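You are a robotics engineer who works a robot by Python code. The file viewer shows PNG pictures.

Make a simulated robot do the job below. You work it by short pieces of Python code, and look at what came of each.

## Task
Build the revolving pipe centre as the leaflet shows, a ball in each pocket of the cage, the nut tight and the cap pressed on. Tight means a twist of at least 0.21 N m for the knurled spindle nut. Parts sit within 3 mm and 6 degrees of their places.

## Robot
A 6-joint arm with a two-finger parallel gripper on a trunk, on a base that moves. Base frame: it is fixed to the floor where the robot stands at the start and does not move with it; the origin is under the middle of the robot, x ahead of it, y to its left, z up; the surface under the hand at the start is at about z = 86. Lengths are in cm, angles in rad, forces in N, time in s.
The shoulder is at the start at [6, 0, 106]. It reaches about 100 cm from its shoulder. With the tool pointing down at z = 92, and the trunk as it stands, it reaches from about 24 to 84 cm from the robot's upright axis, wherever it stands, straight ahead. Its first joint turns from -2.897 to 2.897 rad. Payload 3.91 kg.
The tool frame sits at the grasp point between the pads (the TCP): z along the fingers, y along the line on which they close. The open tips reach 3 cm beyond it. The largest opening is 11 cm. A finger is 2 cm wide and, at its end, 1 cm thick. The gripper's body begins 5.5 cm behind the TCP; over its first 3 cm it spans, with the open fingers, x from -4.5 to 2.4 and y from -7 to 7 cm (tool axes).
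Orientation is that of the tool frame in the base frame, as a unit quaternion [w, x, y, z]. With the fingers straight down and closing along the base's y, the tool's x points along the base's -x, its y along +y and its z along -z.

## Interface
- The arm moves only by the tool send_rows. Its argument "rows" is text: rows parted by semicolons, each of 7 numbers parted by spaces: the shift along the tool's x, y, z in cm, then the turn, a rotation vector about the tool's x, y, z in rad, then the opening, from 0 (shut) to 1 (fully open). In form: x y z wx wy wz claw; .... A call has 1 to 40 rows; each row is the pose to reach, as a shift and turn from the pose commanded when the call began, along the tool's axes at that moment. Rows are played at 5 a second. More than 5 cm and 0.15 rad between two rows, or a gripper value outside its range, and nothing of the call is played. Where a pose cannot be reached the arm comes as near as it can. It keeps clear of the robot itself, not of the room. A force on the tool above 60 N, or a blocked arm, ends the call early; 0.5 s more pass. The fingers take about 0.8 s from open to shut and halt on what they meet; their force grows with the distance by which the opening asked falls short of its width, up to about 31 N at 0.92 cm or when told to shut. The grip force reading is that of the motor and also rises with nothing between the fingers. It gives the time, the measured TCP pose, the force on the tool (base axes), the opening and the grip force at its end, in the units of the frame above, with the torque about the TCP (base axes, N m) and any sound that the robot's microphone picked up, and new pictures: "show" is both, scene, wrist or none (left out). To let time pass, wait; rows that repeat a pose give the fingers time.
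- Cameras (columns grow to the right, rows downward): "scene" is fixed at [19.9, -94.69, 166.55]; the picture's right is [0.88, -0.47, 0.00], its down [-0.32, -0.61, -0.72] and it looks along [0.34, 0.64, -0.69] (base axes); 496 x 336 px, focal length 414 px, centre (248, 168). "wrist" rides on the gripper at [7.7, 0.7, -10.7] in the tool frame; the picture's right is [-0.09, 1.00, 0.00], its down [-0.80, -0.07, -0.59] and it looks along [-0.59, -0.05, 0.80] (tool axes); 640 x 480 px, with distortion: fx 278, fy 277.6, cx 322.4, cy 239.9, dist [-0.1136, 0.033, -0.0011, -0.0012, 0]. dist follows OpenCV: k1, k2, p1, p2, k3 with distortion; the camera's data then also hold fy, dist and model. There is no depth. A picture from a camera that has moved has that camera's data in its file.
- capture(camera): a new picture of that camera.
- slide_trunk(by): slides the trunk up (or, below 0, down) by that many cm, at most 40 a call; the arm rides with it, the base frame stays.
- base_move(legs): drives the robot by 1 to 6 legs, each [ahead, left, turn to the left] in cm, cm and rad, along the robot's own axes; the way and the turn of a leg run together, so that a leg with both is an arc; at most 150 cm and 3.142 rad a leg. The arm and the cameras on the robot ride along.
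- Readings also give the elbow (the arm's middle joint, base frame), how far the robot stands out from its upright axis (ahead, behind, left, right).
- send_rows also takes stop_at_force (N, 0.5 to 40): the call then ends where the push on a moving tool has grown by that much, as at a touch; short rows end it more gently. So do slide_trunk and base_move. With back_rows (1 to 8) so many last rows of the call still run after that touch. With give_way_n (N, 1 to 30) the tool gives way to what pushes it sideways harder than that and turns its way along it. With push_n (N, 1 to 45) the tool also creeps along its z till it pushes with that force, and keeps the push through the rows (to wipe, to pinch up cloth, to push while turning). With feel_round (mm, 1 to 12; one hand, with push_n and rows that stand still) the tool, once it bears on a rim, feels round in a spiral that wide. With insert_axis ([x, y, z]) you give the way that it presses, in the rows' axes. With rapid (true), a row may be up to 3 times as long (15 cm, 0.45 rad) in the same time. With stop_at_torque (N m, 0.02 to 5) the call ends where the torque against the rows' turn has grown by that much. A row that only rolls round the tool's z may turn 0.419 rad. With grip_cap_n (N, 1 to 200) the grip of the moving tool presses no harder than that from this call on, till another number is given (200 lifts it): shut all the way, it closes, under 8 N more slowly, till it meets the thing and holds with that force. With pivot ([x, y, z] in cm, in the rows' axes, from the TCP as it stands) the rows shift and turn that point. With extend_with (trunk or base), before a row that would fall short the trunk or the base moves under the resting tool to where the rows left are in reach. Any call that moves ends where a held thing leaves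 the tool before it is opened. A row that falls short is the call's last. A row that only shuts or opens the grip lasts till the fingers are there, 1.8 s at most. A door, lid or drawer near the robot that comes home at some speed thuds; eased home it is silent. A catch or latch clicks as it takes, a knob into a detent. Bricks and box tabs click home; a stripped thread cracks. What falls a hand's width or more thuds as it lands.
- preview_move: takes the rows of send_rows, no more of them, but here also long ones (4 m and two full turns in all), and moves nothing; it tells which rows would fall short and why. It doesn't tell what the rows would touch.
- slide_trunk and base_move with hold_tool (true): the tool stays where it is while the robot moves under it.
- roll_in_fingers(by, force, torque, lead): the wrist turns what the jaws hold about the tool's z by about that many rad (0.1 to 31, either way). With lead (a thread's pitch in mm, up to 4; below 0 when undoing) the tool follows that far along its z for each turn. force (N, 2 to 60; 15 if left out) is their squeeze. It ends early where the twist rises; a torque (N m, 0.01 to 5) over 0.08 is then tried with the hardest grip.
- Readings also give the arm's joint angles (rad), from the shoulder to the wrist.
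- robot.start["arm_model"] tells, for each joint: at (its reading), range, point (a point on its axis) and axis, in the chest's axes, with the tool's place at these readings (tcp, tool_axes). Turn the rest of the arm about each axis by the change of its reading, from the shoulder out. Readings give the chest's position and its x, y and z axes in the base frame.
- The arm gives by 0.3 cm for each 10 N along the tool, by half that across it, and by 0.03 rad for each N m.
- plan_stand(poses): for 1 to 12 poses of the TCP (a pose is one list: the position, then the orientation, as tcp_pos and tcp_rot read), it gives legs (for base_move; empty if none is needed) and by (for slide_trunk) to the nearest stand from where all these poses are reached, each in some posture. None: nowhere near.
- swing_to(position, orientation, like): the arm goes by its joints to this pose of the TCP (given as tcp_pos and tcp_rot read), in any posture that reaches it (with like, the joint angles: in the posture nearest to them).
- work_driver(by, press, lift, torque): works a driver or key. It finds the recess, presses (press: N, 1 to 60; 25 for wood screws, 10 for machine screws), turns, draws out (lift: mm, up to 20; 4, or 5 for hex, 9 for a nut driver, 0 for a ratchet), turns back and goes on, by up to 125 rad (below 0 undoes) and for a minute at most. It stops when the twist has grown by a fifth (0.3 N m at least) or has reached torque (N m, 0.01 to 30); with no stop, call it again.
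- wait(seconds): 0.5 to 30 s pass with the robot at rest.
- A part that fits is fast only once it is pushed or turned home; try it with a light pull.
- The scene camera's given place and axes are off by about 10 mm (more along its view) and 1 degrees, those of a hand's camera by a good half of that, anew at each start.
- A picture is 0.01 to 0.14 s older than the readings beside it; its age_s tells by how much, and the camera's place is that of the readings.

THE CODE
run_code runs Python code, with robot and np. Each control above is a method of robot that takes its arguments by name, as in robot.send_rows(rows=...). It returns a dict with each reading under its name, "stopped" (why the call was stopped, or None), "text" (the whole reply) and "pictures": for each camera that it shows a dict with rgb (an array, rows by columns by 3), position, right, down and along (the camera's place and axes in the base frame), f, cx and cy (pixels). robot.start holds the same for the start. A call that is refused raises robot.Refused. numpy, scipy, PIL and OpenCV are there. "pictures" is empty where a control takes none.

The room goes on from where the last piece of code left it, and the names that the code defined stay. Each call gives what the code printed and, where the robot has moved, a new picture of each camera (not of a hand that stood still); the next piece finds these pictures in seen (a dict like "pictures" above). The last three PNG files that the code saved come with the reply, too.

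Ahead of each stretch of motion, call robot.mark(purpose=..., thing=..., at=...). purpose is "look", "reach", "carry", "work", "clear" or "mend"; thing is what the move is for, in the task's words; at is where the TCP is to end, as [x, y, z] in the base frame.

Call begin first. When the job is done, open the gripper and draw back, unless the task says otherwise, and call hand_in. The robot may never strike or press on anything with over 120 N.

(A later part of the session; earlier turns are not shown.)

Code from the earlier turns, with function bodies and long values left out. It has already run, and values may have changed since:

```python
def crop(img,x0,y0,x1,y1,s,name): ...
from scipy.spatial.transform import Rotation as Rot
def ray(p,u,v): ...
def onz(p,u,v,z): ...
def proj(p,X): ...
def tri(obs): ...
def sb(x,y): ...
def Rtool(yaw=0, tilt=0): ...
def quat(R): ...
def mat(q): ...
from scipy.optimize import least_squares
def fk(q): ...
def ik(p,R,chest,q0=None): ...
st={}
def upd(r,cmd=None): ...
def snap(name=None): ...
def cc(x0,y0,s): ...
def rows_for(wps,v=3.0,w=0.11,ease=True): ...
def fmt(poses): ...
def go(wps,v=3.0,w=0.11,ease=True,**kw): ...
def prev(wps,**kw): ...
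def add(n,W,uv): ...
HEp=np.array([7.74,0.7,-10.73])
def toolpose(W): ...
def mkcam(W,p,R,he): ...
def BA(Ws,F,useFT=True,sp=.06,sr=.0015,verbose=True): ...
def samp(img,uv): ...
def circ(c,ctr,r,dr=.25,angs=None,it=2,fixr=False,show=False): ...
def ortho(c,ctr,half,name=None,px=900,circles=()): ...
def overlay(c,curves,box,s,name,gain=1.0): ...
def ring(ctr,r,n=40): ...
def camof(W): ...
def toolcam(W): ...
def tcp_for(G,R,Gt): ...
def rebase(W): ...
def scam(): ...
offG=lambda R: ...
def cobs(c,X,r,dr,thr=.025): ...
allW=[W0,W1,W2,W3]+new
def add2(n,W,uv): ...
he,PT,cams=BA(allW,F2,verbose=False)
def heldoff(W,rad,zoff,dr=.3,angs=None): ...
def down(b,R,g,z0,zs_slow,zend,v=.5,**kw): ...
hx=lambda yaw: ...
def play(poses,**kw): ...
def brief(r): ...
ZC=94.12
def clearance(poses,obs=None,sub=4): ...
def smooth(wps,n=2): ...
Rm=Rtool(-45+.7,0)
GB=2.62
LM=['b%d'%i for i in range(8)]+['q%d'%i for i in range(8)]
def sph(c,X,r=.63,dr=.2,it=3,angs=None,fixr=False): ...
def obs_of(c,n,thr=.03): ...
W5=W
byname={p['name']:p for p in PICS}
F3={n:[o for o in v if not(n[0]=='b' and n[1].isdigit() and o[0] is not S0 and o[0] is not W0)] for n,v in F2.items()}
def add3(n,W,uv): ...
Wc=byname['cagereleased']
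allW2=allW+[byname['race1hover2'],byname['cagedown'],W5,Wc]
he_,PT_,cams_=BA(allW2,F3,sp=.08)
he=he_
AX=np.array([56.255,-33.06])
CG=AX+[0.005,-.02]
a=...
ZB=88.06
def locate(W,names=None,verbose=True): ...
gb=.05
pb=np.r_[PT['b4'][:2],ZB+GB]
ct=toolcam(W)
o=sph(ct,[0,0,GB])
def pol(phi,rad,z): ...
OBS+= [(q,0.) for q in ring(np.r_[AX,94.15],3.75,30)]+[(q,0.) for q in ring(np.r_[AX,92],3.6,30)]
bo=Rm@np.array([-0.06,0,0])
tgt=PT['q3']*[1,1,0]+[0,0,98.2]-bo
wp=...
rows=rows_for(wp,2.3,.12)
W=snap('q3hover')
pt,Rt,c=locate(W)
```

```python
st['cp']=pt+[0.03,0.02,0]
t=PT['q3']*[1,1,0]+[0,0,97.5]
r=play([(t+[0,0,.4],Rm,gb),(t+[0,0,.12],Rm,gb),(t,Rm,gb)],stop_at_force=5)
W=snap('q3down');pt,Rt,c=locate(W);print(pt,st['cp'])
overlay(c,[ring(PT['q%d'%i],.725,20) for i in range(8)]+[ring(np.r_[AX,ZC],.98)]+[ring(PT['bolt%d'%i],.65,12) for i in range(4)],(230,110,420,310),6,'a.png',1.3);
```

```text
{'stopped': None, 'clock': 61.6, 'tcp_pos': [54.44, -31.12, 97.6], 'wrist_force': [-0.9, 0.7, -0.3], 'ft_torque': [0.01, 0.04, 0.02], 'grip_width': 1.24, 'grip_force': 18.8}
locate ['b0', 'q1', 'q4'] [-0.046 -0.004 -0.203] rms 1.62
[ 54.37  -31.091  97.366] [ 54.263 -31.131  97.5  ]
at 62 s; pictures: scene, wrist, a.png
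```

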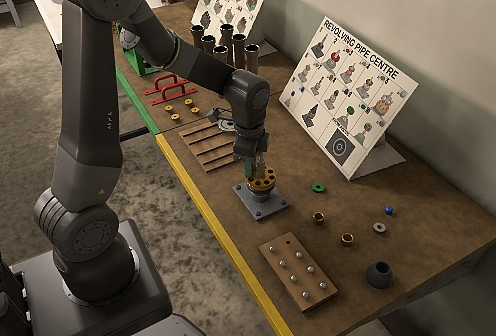

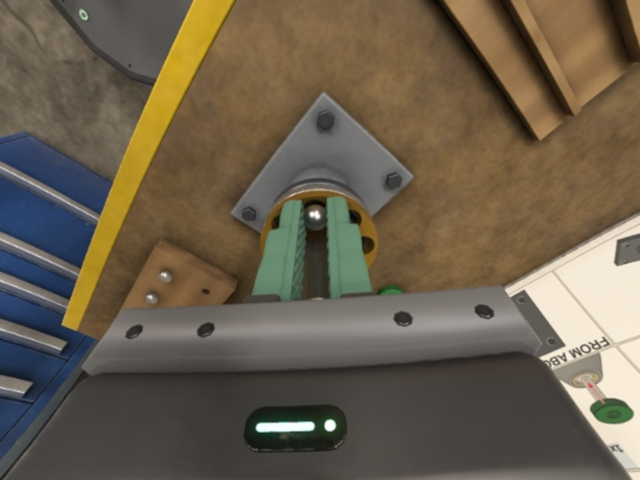

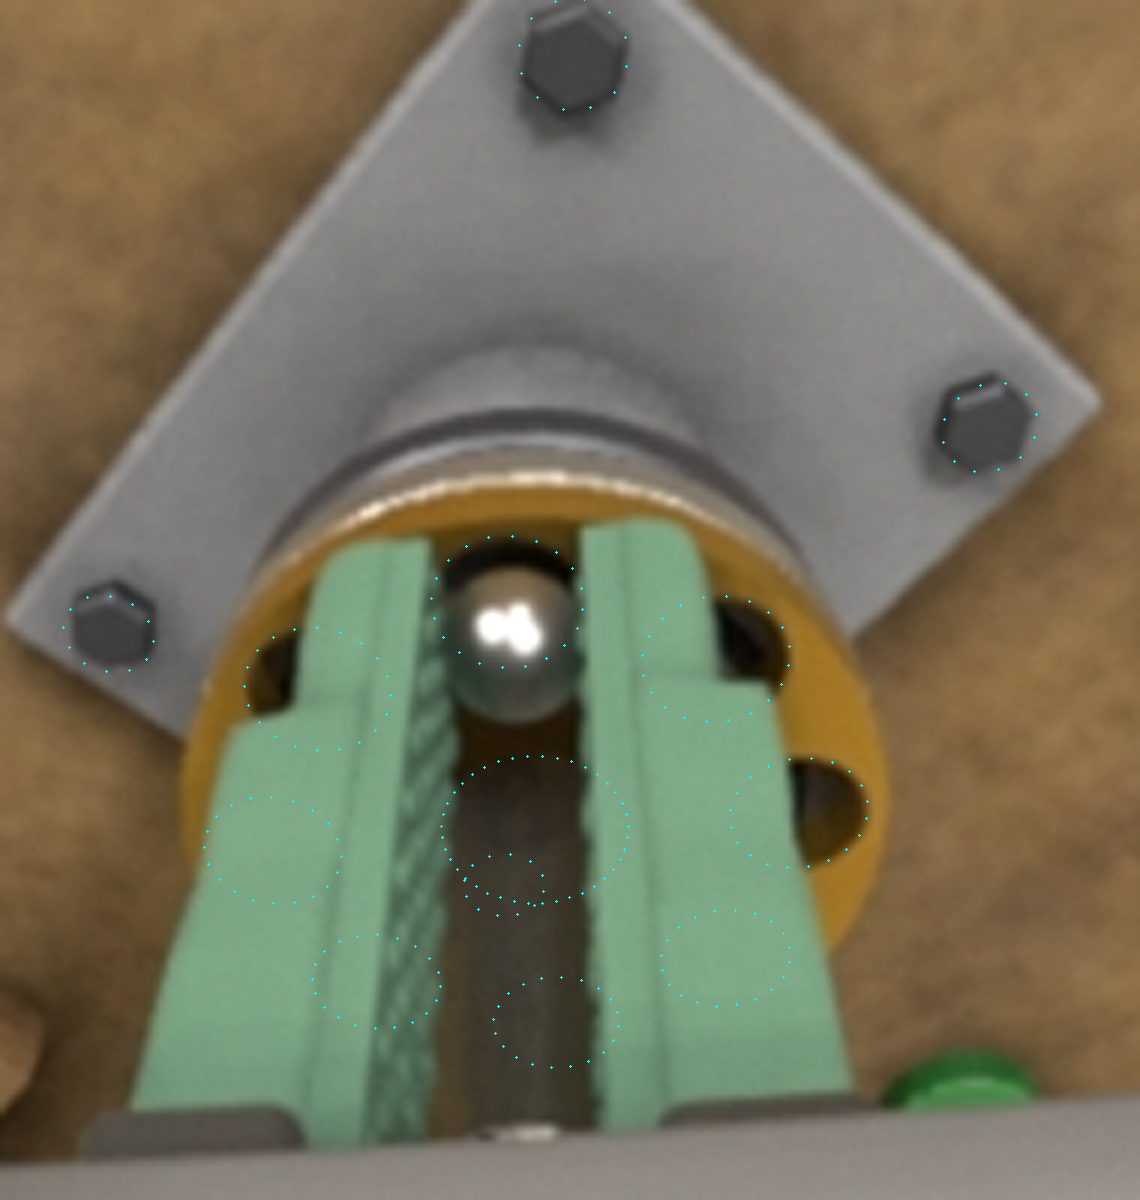

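```python
robot.mark(purpose='clear',thing='ball',at=st['cp'].tolist())
r=play([(st['cp'].copy(),Rm,.17)])
W=snap('q3rel');c=camof(W);print(toolpose(W)[0])
overlay(c,[ring(PT['q3']-[0,0,.09],.65,20)],(250,160,390,290),8,'a.png',1.3);
```

```text
{'stopped': None, 'clock': 62.4, 'tcp_pos': [54.32, -31.0, 97.66], 'wrist_force': [-0.6, 0.7, 0.3], 'ft_torque': [0.0, -0.02, 0.01], 'grip_width': 1.84, 'grip_force': 0.1}
  >> mean force: [0.11, 0.04, 0.07]
[ 54.328 -31.032  97.618]
at 62 s; pictures: scene, wrist, a.png
```

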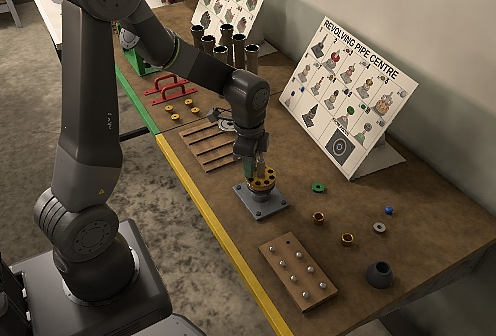

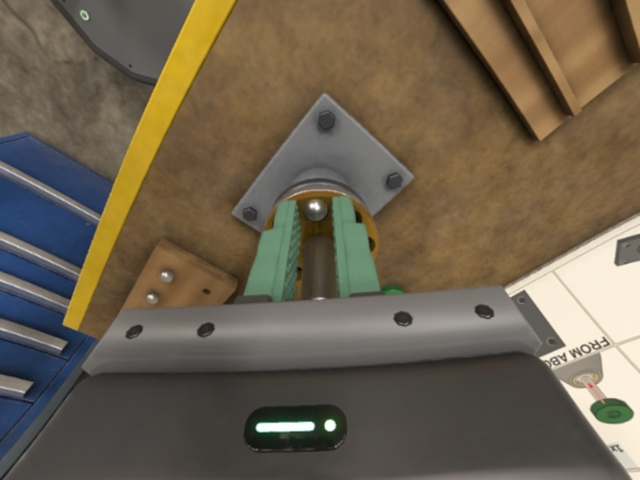

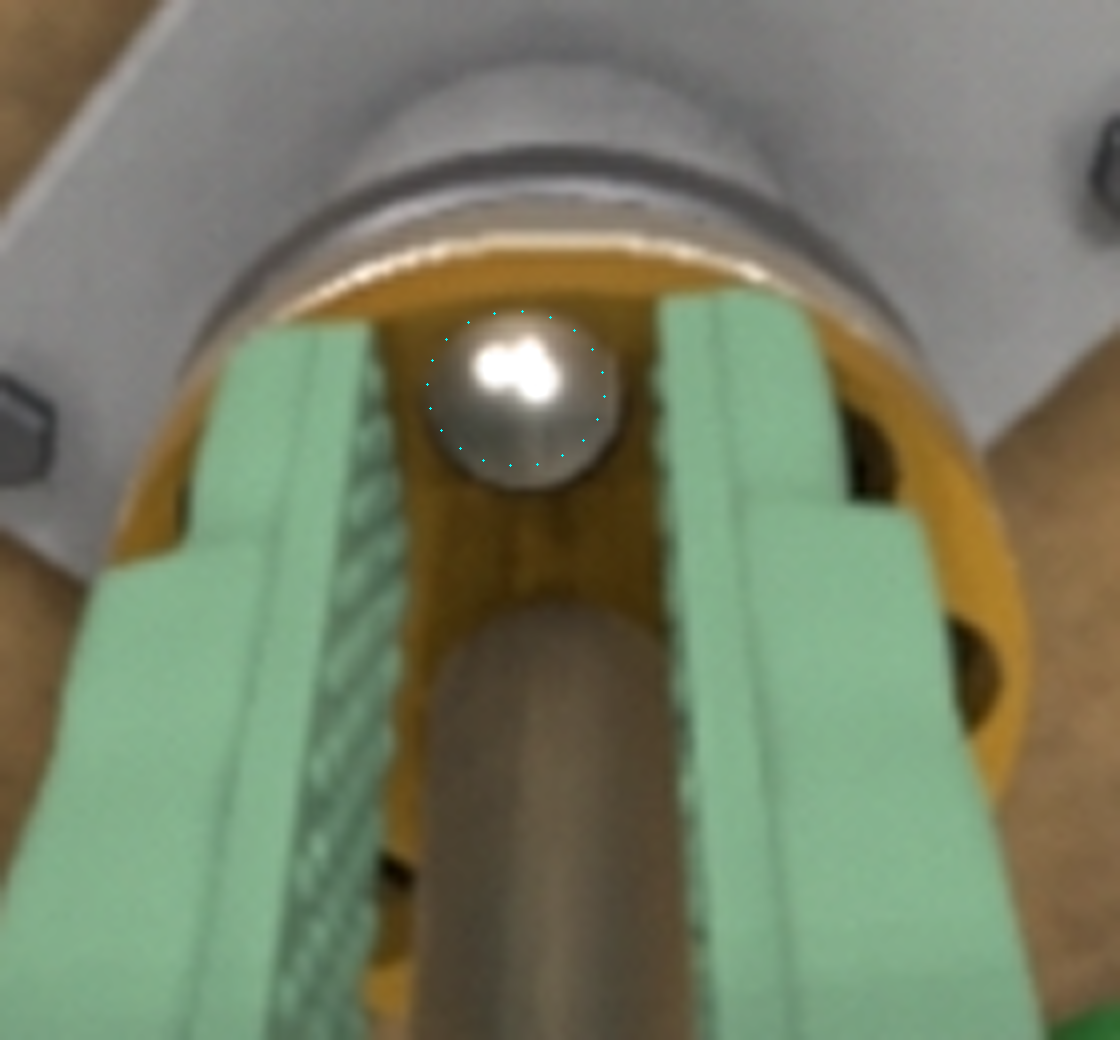

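```python
def arc(phi0,phi1,rad,z,step=45):
    n=max(1,int(round(abs(phi1-phi0)/step)));return [pol(a,rad,z) for a in np.linspace(phi0,phi1,n+1)]
def unwrap(phi,side): # angle counted so that the way to the board (265) goes by the near (-x) or far (+x) side
    phi=phi%360
    if side=='near': return phi
    return phi+360 if phi<265 else phi
def route(phi,side,z=99.4):
    """points from beside the pocket round to the board side"""
    ph=unwrap(phi,side)
    if abs(ph-265)<=52: return [pol(ph+(265-ph)*.35,6.0,z)]
    s=np.sign(265-ph)
    return arc(ph+s*14,265-s*52,6.3,z)
def yaws(n,y0,y1): return [Rtool(y0+(y1-y0)*t+.7,0) for t in np.linspace(0,1,n)]
def fetch(ball,yaw,phi_prev,side_prev,yaw_prev):
    p0=st['cp'].copy();R=Rtool(yaw+.7,0);R0=Rtool(yaw_prev+.7,0);pb=np.r_[PT[ball][:2],ZB+GB]
    pts=route(phi_prev,side_prev);g0=st['g']
    out=pol(phi_prev,3.6,99.2)
    wp=[(out,R0,g0)]+[(q,R0,.2) for q in pts]+[(np.r_[(pts[-1][:2]*.45+pb[:2]*.55),98.6],Rtool(yaw_prev*.4+yaw*.6+.7,0),.23),(pb+[0,0,3.6],R,.24),(pb,R,.24)]
    rows=rows_for(smooth(wp),2.6,.13);rows=rows[:-1]+[(pb+[0,0,.3],R,.24),(pb,R,.24)]
    cl=clearance(rows);print(len(rows),cl);assert cl[0]>.2
    robot.mark(purpose='reach',thing='ball',at=pb.tolist())
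    r=play(rows)
    W=snap(ball+'open');tp,_=toolpose(W);ct=toolcam(W)
    X,rr,e,k=sph(ct,R.T@(np.r_[PT[ball][:2],ZB]-tp),.64,fixr=True,dr=.25)
    zt=tp[2]-ZB;X=ct['position']+(X-ct['position'])*(zt-ct['position'][2])/(X[2]-ct['position'][2])
    d=R@X;d2=np.r_[PT[ball][:2]-tp[:2]];print('ball seen at',d[:2],'by readings',d2,'z',tp[2],e)
    d=(d[:2]+d2)/2;assert np.linalg.norm(d)<.5
    st['cp']=np.r_[pb[:2]-d*.7,(tp[2]+pb[2])/2]
    r=play([(pb,R,.22),(pb,R,gb)])
    assert 1.1<r['grip_width']<1.4
    W=snap(ball+'held');return W
def bring(i,yaw,side,z):
    R=Rtool(yaw+.7,0);p0=st['cp'].copy();phi=45*i+.7;t=np.r_[PT['q%d'%i][:2],z]
    pts=route(phi,side)[::-1]
    wp=[(p0+[0,0,3.6],R,gb),(np.r_[pts[0][:2]*.5+p0[:2]*.5,99.0],R,gb)]+[(q,R,gb) for q in pts]+[(pol(phi,2.95,99.4),R,gb),(t+[0,0,.5],R,gb)]
    rows=rows_for(smooth(wp),2.4,.13);rows=rows+[(t+[0,0,.3],R,gb)]
    cl=clearance(rows);print(len(rows),cl);assert cl[0]>.2
    robot.mark(purpose='carry',thing='ball',at=t.tolist())
    r=play(rows);assert 1.1<r['grip_width']<1.4
    W=snap('q%dhover'%i);c=camof(W);tp=toolpose(W)[0];print('off target',tp-t-[0,0,.3],r['tcp_pos'],W['position']-R@HEp)
    overlay(c,[ring(PT['q%d'%k],.725,20) for k in range(8)]+[ring(PT['bolt%d'%k],.65,12) for k in range(4)]+[ring(np.r_[AX,102.45],.48,12),np.array([tp+R@[0,0,GB]])],(210,100,430,310),5,'a.png',1.3)
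    return tp,t,R
def letgo(tp,t,R,k=.7):
    st['cp']=st['cp']+(tp-st['cp'])*k
    r=play([(t+[0,0,.1],R,gb),(t,R,gb),(t,R,gb)],stop_at_force=5)
    W=snap();tp=toolpose(W)[0];print('off target',tp-t)
    assert not r['stopped'] and np.linalg.norm((tp-t)[:2])<.24
    robot.mark(purpose='clear',thing='ball',at=t.tolist())
    r=play([(t,R,.17)])
    W=snap();crop(W['rgb'],230,140,410,310,4,'b.png')
st['cp']=np.array([54.32,-31.08,97.55])
fetch('b5',-45,135.7,'near',-45)
A=bring(7,-45,'far',97.55)
```

```text
15 (0.67, 'tip1', 0)
{'stopped': None, 'clock': 66.5, 'tcp_pos': [54.21, -53.75, 90.72], 'wrist_force': [0.4, 0.7, 0.7], 'ft_torque': [-0.01, 0.0, 0.0], 'grip_width': 2.64, 'grip_force': 0.1}
ball seen at [-0.093 -0.305] by readings [-0.017 -0.281] z 90.62249854885658 0.046
{'stopped': None, 'clock': 68.2, 'tcp_pos': [54.35, -54.07, 90.68], 'wrist_force': [-0.2, 0.3, 0.6], 'ft_torque': [0.01, 0.01, 0.0], 'grip_width': 1.2, 'grip_force': 18.8}
13 (0.7, 'tip1', 12)
{'stopped': None, 'clock': 71.8, 'tcp_pos': [58.25, -35.42, 97.99], 'wrist_force': [-0.8, -0.2, 0.6], 'ft_torque': [-0.02, 0.0, 0.0], 'grip_width': 1.2, 'grip_force': 19.1}
off target [ 0.066 -0.417  0.146] [58.25, -35.42, 97.99] [ 58.401 -35.517  98.03 ]
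at 72 s; pictures: scene, wrist, a.png
```

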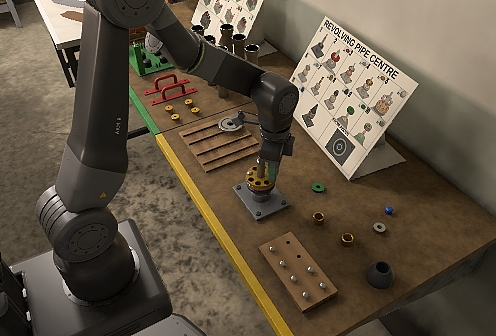

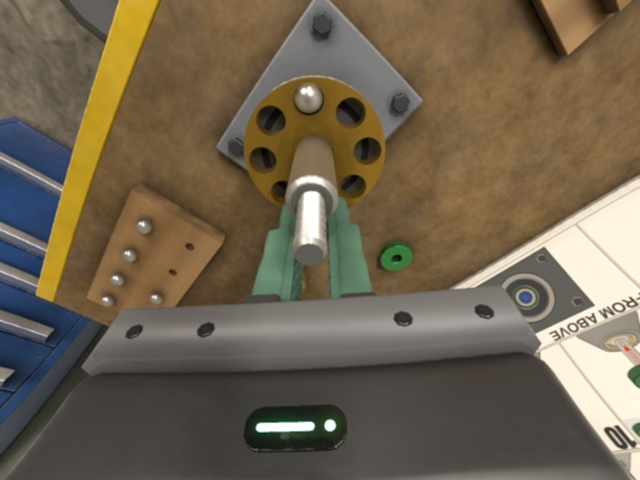

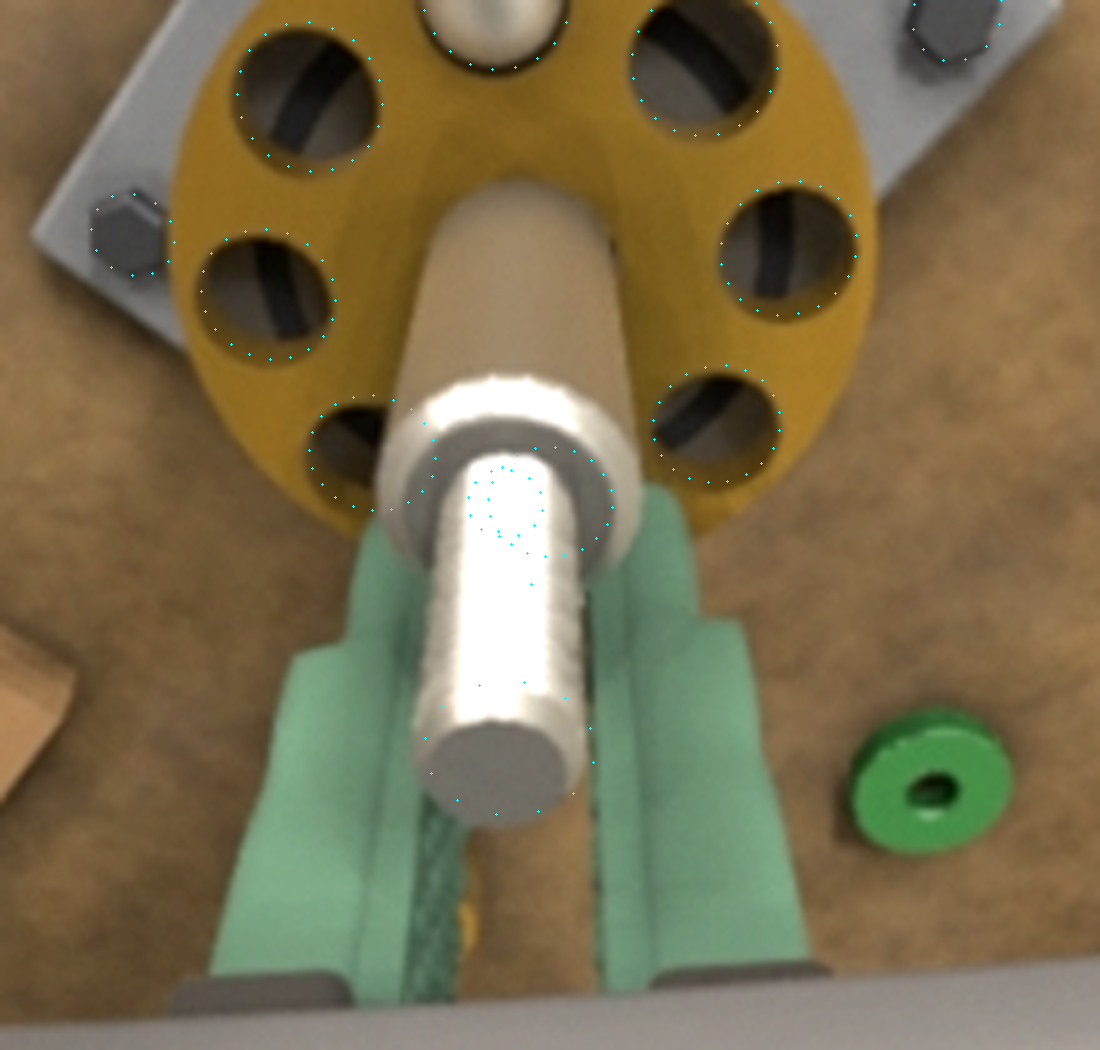

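```python
letgo(*A,k=.75)
```

```text
{'stopped': None, 'clock': 72.5, 'tcp_pos': [58.2, -34.97, 97.5], 'wrist_force': [0.6, 0.7, -0.5], 'ft_torque': [0.03, 0.0, 0.0], 'grip_width': 1.2, 'grip_force': 19.2}
off target [-0.03   0.059 -0.06 ]
{'stopped': None, 'clock': 73.4, 'tcp_pos': [58.39, -34.99, 97.58], 'wrist_force': [-0.5, -0.8, 0.5], 'ft_torque': [0.04, 0.0, 0.01], 'grip_width': 1.84, 'grip_force': 0.0}
  >> mean force: [-0.17, -0.29, -0.18]
at 73 s; pictures: scene, wrist, b.png
```

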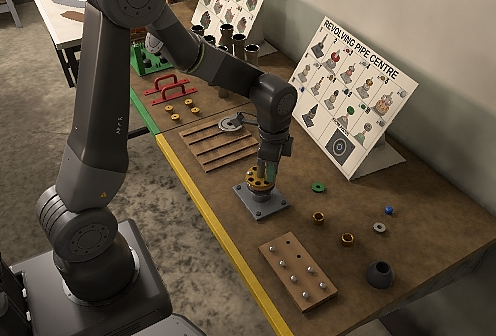

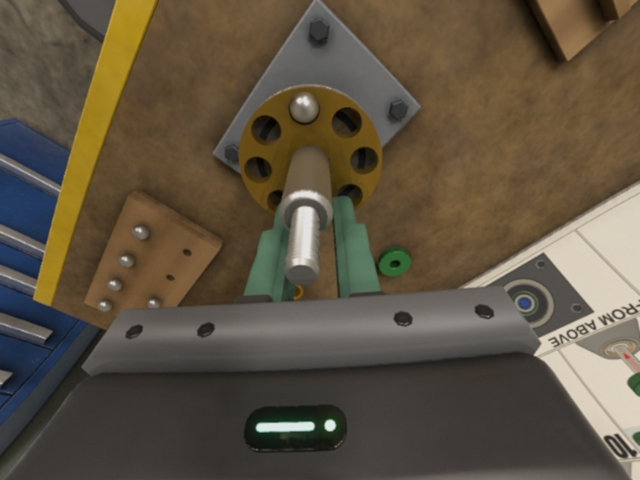

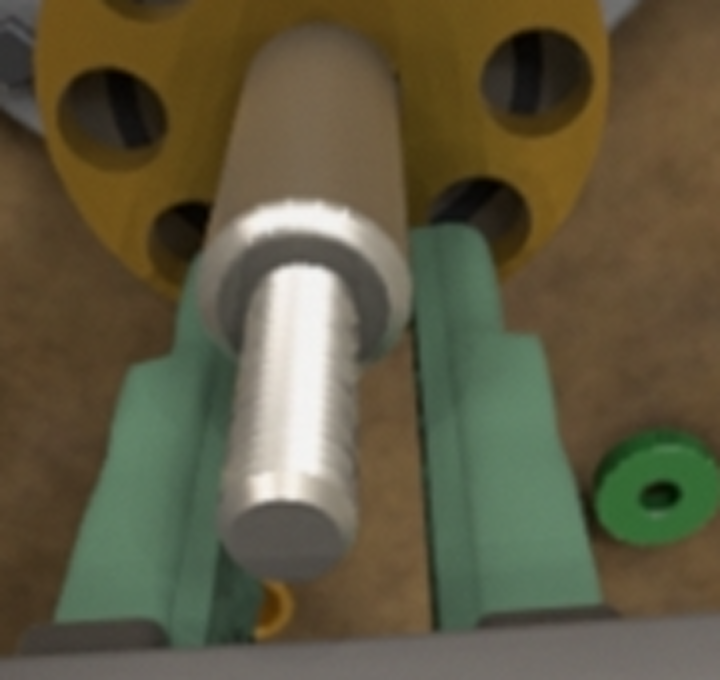

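```python
def fetch(ball,yaw,phi_prev,side_prev,yaw_prev):
    p0=st['cp'].copy();R=Rtool(yaw+.7,0);R0=Rtool(yaw_prev+.7,0);pb=np.r_[PT[ball][:2],ZB+GB]
    pts=route(phi_prev,side_prev);g0=st['g']
    out=pol(phi_prev,3.5,99.5)
    wp=[(p0+[0,0,.8],R0,g0),(out,R0,g0)]+[(q,R0,.2) for q in pts]+[(np.r_[(pts[-1][:2]*.45+pb[:2]*.55),98.6],Rtool(yaw_prev*.4+yaw*.6+.7,0),.23),(pb+[0,0,3.9],R,.24),(pb+[0,0,.3],R,.24)]
    rows=rows_for(smooth(wp),2.6,.13);rows=rows+[(pb,R,.24)]
    cl=clearance(rows);print(len(rows),cl);assert cl[0]>.2
    robot.mark(purpose='reach',thing='ball',at=pb.tolist())
    r=play(rows)
    W=snap(ball+'open');tp,_=toolpose(W);ct=toolcam(W)
    X,rr,e,k=sph(ct,R.T@(np.r_[PT[ball][:2],ZB]-tp),.64,fixr=True,dr=.25)
    zt=tp[2]-ZB;X=ct['position']+(X-ct['position'])*(zt-ct['position'][2])/(X[2]-ct['position'][2])
    d=R@X;d2=np.r_[PT[ball][:2]-tp[:2]];print('ball seen at',d[:2],'by readings',d2,'z',tp[2],e)
    d=(d[:2]+d2)/2;assert np.linalg.norm(d)<.5
    pb=pb+np.r_[d*.5,0]
    r=play([(pb,R,gb)])
    assert 1.1<r['grip_width']<1.4
    W=snap(ball+'held');print('held at',toolpose(W)[0]-np.r_[PT[ball][:2],ZB]);ct=toolcam(W)
    overlay(ct,[np.array([[0,0,GB]])],(280,180,350,250),6,'c.png');return W
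def letgo(tp,t,R,k=.6):
    e=tp-st['cp'];t2=t-e*k
    r=play([(t2,R,gb)],stop_at_force=5)
    W=snap();tp=toolpose(W)[0];print('off target',tp-t)
    assert not r['stopped'] and np.linalg.norm((tp-t)[:2])<.24
    robot.mark(purpose='clear',thing='ball',at=t.tolist())
    r=play([(t2,R,.17)])
    W=snap();crop(W['rgb'],230,140,410,310,4,'b.png');print('rest error',toolpose(W)[0]-t2)
OBS+=[(PT['q%d'%i]-[0,0,.09],.65) for i in(3,7)]
st['cp']=st['cp']+[0.03,0.05,0]
fetch('b0',0,315.7,'far',-45)
A=bring(4,0,'near',97.82)
```

```text
12 (0.55, 'tip-1', 0)
{'stopped': None, 'clock': 76.1, 'tcp_pos': [49.74, -49.43, 90.7], 'wrist_force': [-0.3, -0.3, -0.4], 'ft_torque': [-0.05, 0.0, -0.01], 'grip_width': 2.55, 'grip_force': 0.1}
ball seen at [ 0.081 -0.11 ] by readings [ 0.099 -0.047] z 90.57713562953876 0.065
{'stopped': None, 'clock': 76.9, 'tcp_pos': [49.77, -49.54, 90.58], 'wrist_force': [-0.1, 0.0, 0.6], 'ft_torque': [-0.02, -0.01, 0.01], 'grip_width': 1.22, 'grip_force': 23.8}
held at [0.032 0.04  2.558]
12 (0.5, 'tip1', 11)
{'stopped': None, 'clock': 79.7, 'tcp_pos': [53.34, -33.08, 98.05], 'wrist_force': [-0.3, -0.9, 0.0], 'ft_torque': [-0.02, 0.02, -0.03], 'grip_width': 1.23, 'grip_force': 19.0}
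off target [-0.119  0.014 -0.068] [53.34, -33.08, 98.05] [ 53.368 -33.155  98.06 ]
at 80 s; pictures: scene, wrist, c.png, a.png
```

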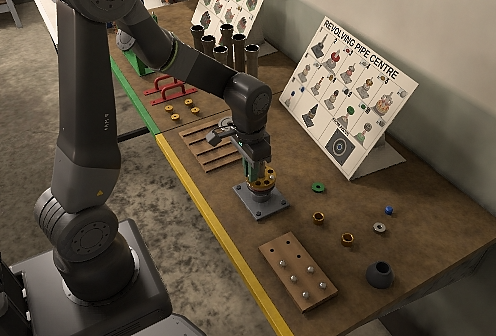

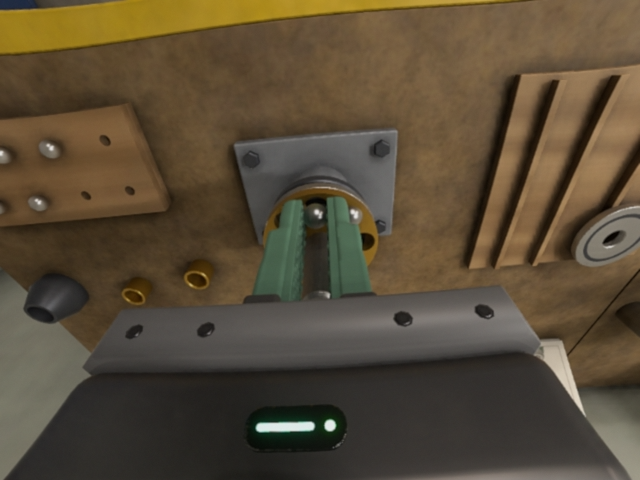

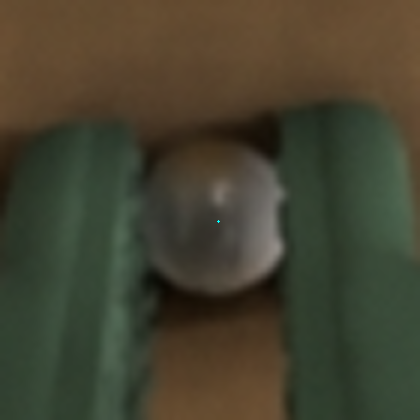

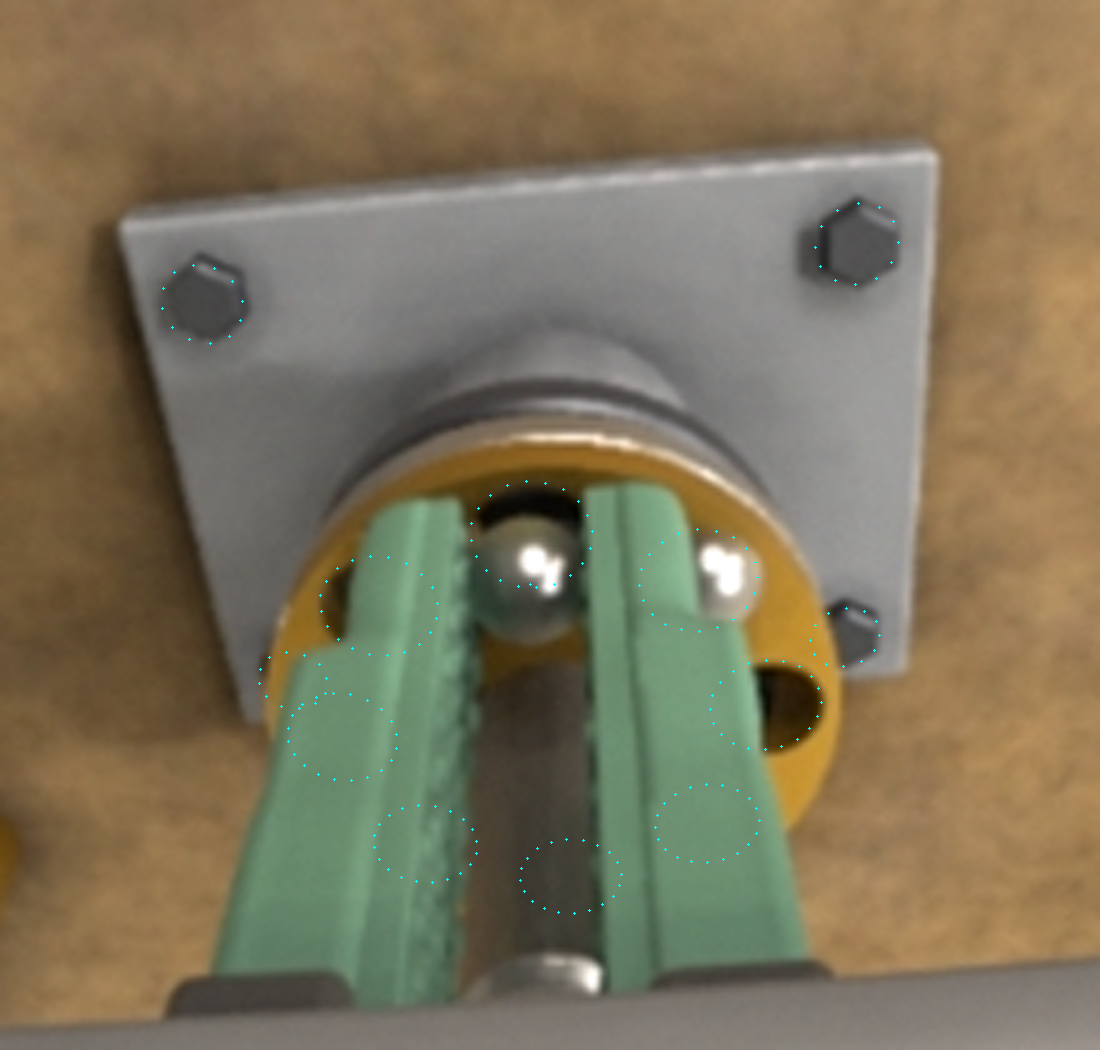

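```python
letgo(*A)
OBS+=[(PT['q4']-[0,0,.09],.65)]
fetch('b6',0,180.7,'near',0)
crop(robot.capture(camera='scene')['pictures']['scene']['rgb'],230,140,300,215,8,'c.png')
A=bring(0,0,'far',97.82)
```

```text
{'stopped': None, 'clock': 80.2, 'tcp_pos': [53.56, -33.12, 97.75], 'wrist_force': [0.6, 1.1, 0.6], 'ft_torque': [0.0, -0.02, 0.02], 'grip_width': 1.23, 'grip_force': 18.7}
off target [ 0.112  0.062 -0.076]
{'stopped': None, 'clock': 81.0, 'tcp_pos': [53.43, -33.05, 97.92], 'wrist_force': [0.1, -0.2, 0.2], 'ft_torque': [0.01, 0.01, 0.02], 'grip_width': 1.85, 'grip_force': 0.0}
  >> mean force: [-0.01, 0.01, -0.05]
rest error [-0.1    0.025  0.008]
15 (0.47, 'tip1', 0)
{'stopped': None, 'clock': 84.4, 'tcp_pos': [54.48, -58.33, 90.65], 'wrist_force': [0.4, -0.3, 3.1], 'ft_torque': [-0.06, 0.02, 0.01], 'grip_width': 2.64, 'grip_force': 0.1}
ball seen at [-0.069 -0.072] by readings [-0.161 -0.055] z 90.62671452135038 0.072
{'stopped': None, 'clock': 85.8, 'tcp_pos': [54.3, -58.14, 90.62], 'wrist_force': [-0.3, 0.2, 2.9], 'ft_torque': [-0.03, 0.01, 0.0], 'grip_width': 1.25, 'grip_force': 18.8}
held at [0.009 0.098 2.549]
16 (0.5, 'tip-1', 15)
{'stopped': None, 'clock': 89.5, 'tcp_pos': [59.07, -32.92, 98.15], 'wrist_force': [-0.6, -0.6, -1.4], 'ft_torque': [0.01, 0.05, -0.02], 'grip_width': 1.25, 'grip_force': 19.1}
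off target [0.039 0.132 0.024] [59.07, -32.92, 98.15] [ 59.118 -32.975  98.15 ]
at 89 s; pictures: scene, wrist, b.png, c.png, a.png
```

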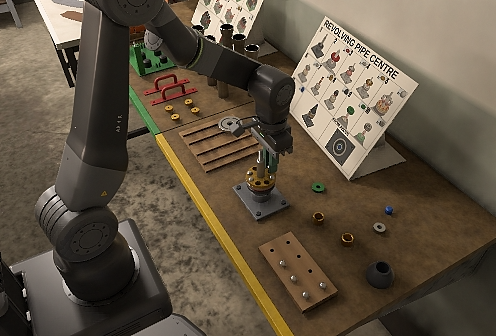

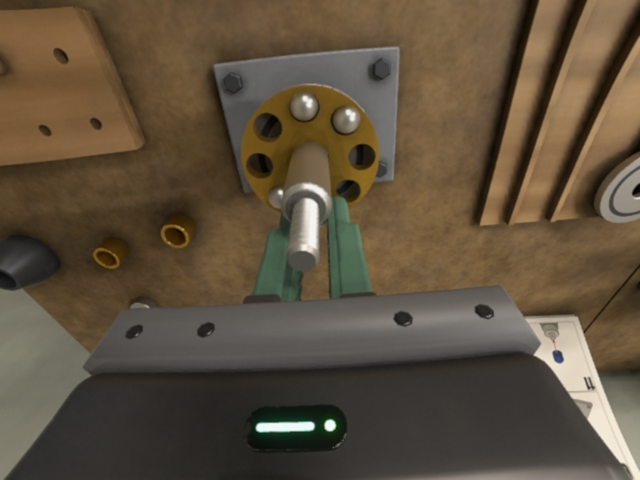

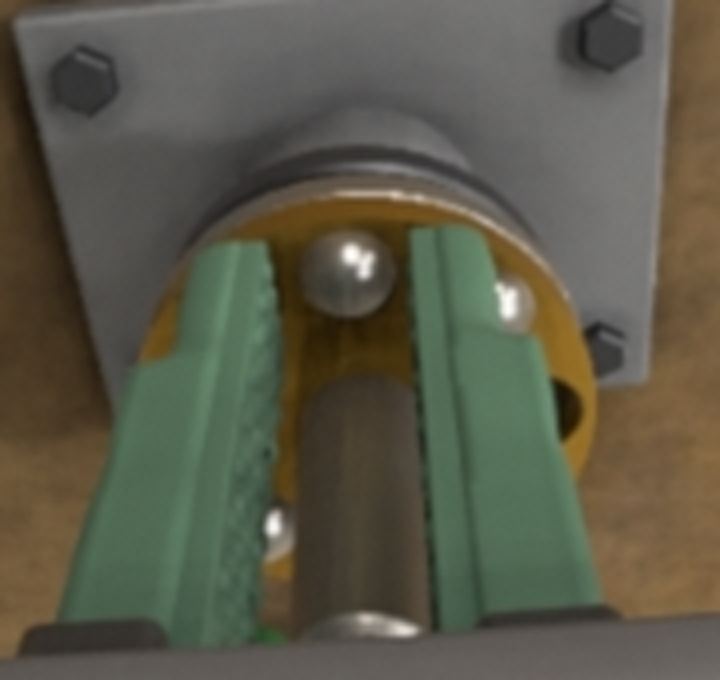

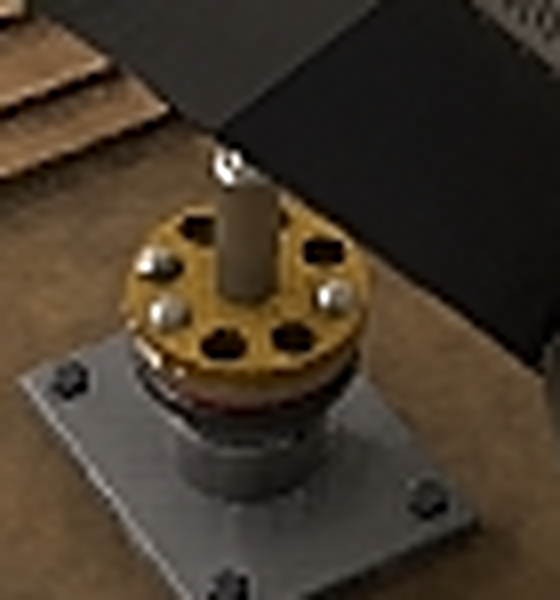

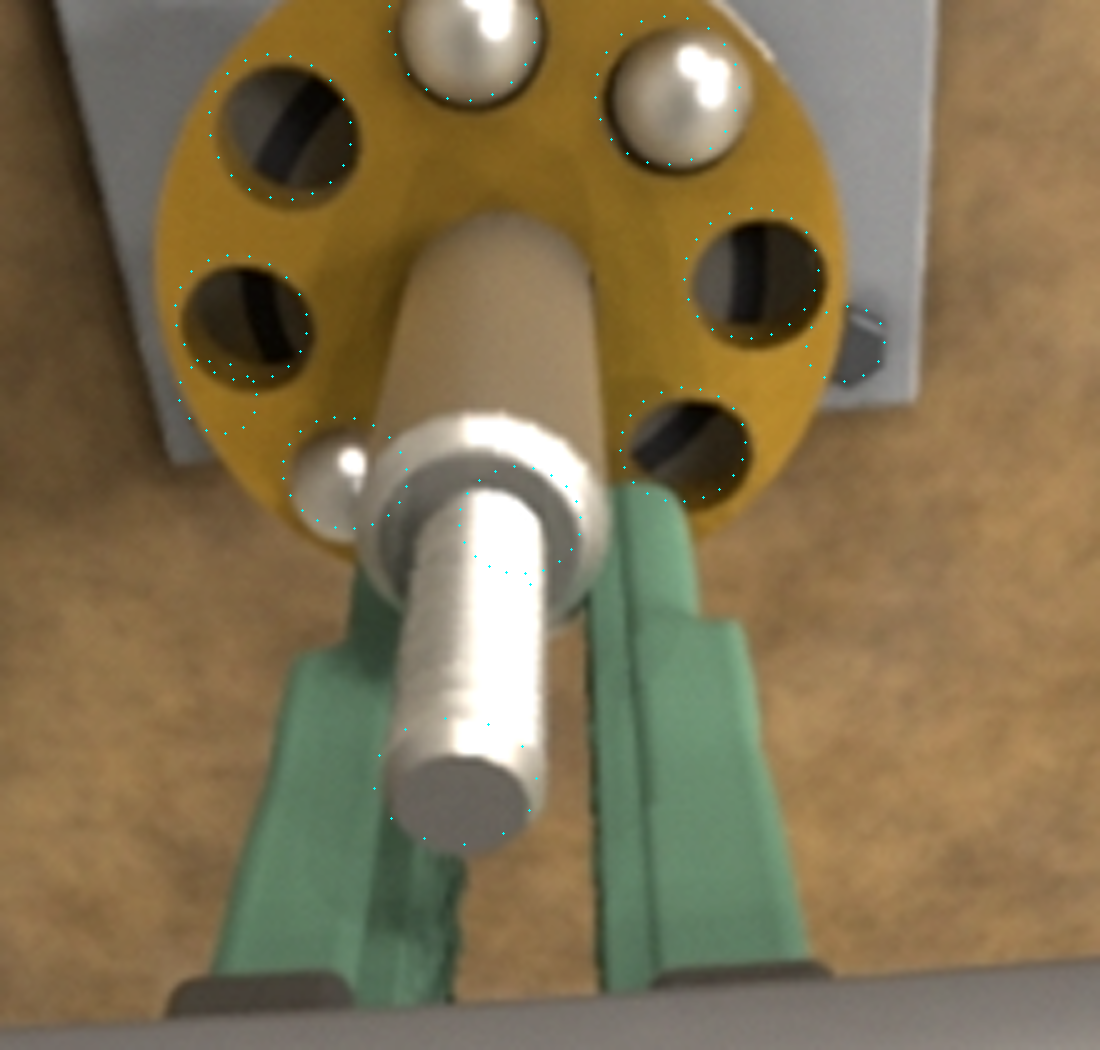

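```python
letgo(A[0]+[-.08,-.07,0],A[1],A[2])
OBS+=[(PT['q0']-[0,0,.09],.65)]
GB=2.71
fetch('b1',45,0.7,'far',0)
A=bring(5,45,'near',97.84)
```

```text
{'stopped': None, 'clock': 90.1, 'tcp_pos': [59.09, -32.96, 97.89], 'wrist_force': [-0.9, 0.2, -0.4], 'ft_torque': [0.0, 0.0, 0.0], 'grip_width': 1.25, 'grip_force': 18.4}
off target [0.033 0.016 0.049]
{'stopped': None, 'clock': 90.9, 'tcp_pos': [59.14, -33.01, 97.91], 'wrist_force': [0.2, 0.1, 0.4], 'ft_torque': [-0.02, -0.02, -0.04], 'grip_width': 1.83, 'grip_force': 0.1}
  >> mean force: [-0.08, -0.06, 0.44]
rest error [-0.036  0.09   0.095]
14 (0.43, 'tip-1', 0)
{'stopped': None, 'clock': 94.6, 'tcp_pos': [49.72, -53.9, 90.65], 'wrist_force': [0.6, -0.3, -0.2], 'ft_torque': [0.0, -0.02, 0.01], 'grip_width': 2.62, 'grip_force': 0.0}
ball seen at [-0.082 -0.051] by readings [ 0.044 -0.078] z 90.70161589058213 0.077
{'stopped': None, 'clock': 96.0, 'tcp_pos': [49.75, -53.92, 90.61], 'wrist_force': [-0.2, 0.0, 2.4], 'ft_torque': [0.0, 0.0, -0.01], 'grip_width': 1.21, 'grip_force': 19.0}
held at [-0.017  0.06   2.603]
13 (0.52, 'tip1', 12)
{'stopped': None, 'clock': 98.8, 'tcp_pos': [54.1, -35.06, 98.04], 'wrist_force': [-0.5, -0.1, -0.2], 'ft_torque': [0.02, 0.0, 0.02], 'grip_width': 1.21, 'grip_force': 18.7}
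off target [-0.186 -0.005 -0.164] [54.1, -35.06, 98.04] [ 54.187 -35.189  97.89 ]
at 99 s; pictures: scene, wrist, b.png, c.png, a.png
```

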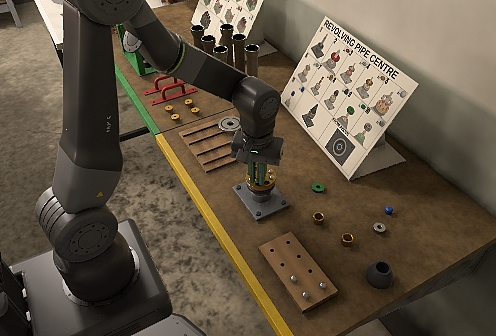

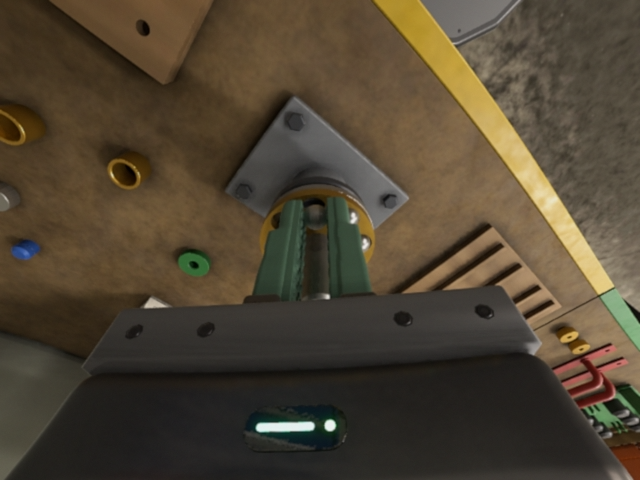

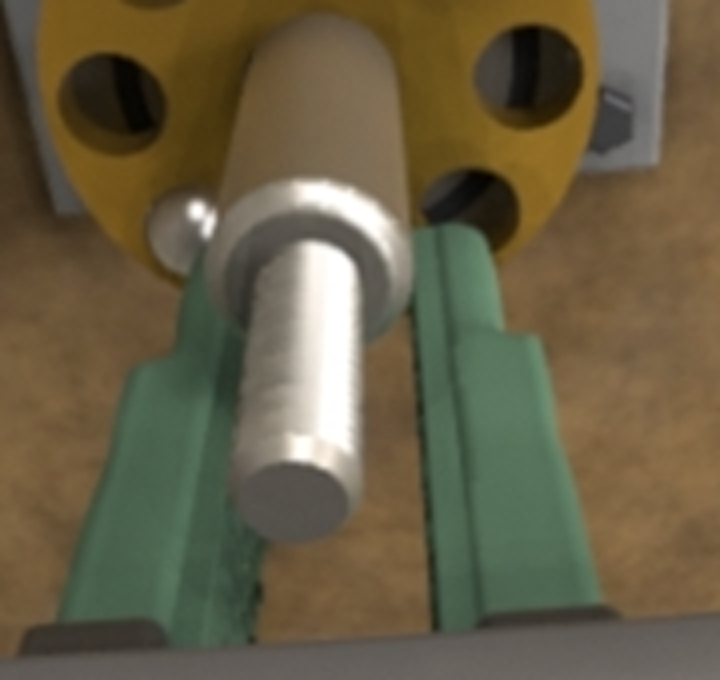

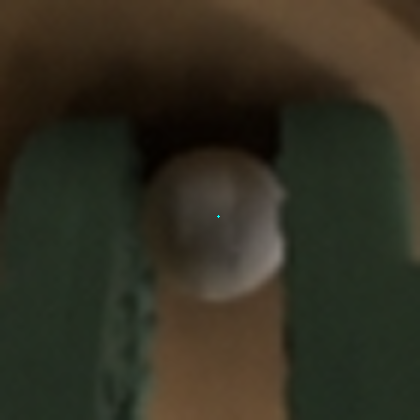

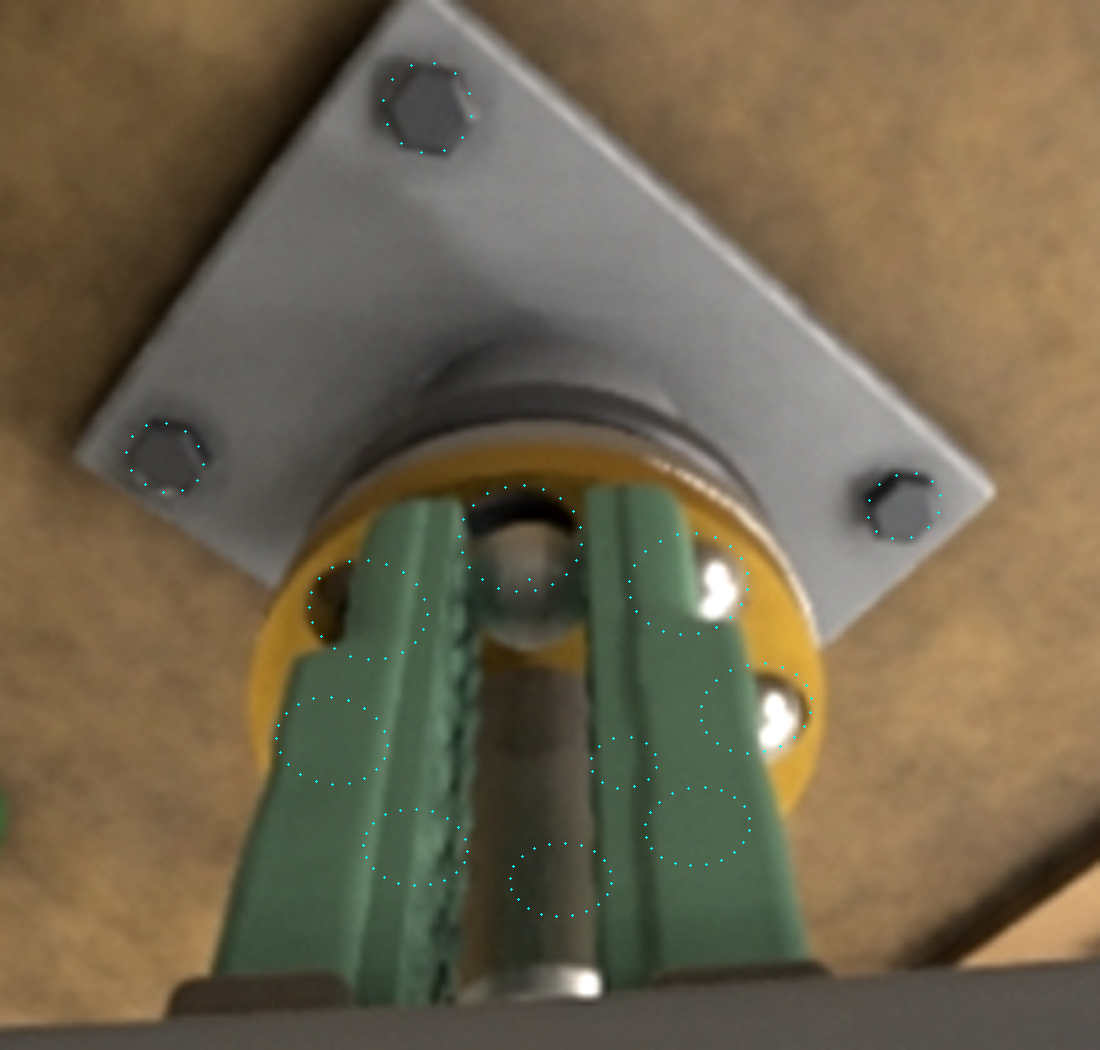

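```python
letgo(*A)
OBS+=[(PT['q5']-[0,0,.09],.65)]
fetch('b7',45,225.7,'near',45)
crop(robot.capture(camera='scene')['pictures']['scene']['rgb'],230,140,300,215,8,'c.png')
A=bring(1,45,'far',97.84)
```

```text
{'stopped': None, 'clock': 100.2, 'tcp_pos': [54.26, -35.05, 97.79], 'wrist_force': [0.8, 0.7, 0.6], 'ft_torque': [0.02, 0.02, -0.04], 'grip_width': 1.21, 'grip_force': 19.1}
off target [-0.006 -0.003 -0.113]
{'stopped': None, 'clock': 101.0, 'tcp_pos': [54.26, -35.08, 97.82], 'wrist_force': [-1.0, -0.7, 2.9], 'ft_torque': [0.03, 0.05, 0.0], 'grip_width': 1.86, 'grip_force': 0.1}
  >> mean force: [0.45, 0.18, 2.05]
rest error [-0.097  0.035 -0.1  ]
15 (0.55, 'tip1', 0)
{'stopped': None, 'clock': 104.5, 'tcp_pos': [54.35, -62.72, 90.69], 'wrist_force': [1.1, -0.7, 1.9], 'ft_torque': [-0.02, -0.04, 0.05], 'grip_width': 2.67, 'grip_force': 0.1}
ball seen at [-0.068  0.106] by readings [-0.046 -0.051] z 90.6853256623177 0.085
{'stopped': None, 'clock': 106.0, 'tcp_pos': [54.39, -62.76, 90.57], 'wrist_force': [0.9, -1.0, 1.5], 'ft_torque': [-0.06, -0.04, -0.01], 'grip_width': 1.25, 'grip_force': 18.9}
held at [0.098 0.004 2.502]
20 (0.52, 'tip-1', 19)
{'stopped': None, 'clock': 110.3, 'tcp_pos': [58.19, -30.93, 98.11], 'wrist_force': [0.7, -0.1, 0.1], 'ft_torque': [0.04, -0.02, 0.02], 'grip_width': 1.25, 'grip_force': 18.3}
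off target [-0.037  0.173 -0.07 ] [58.19, -30.93, 98.11] [ 58.157 -30.959  98.   ]
at 110 s; pictures: scene, wrist, b.png, c.png, a.png
```

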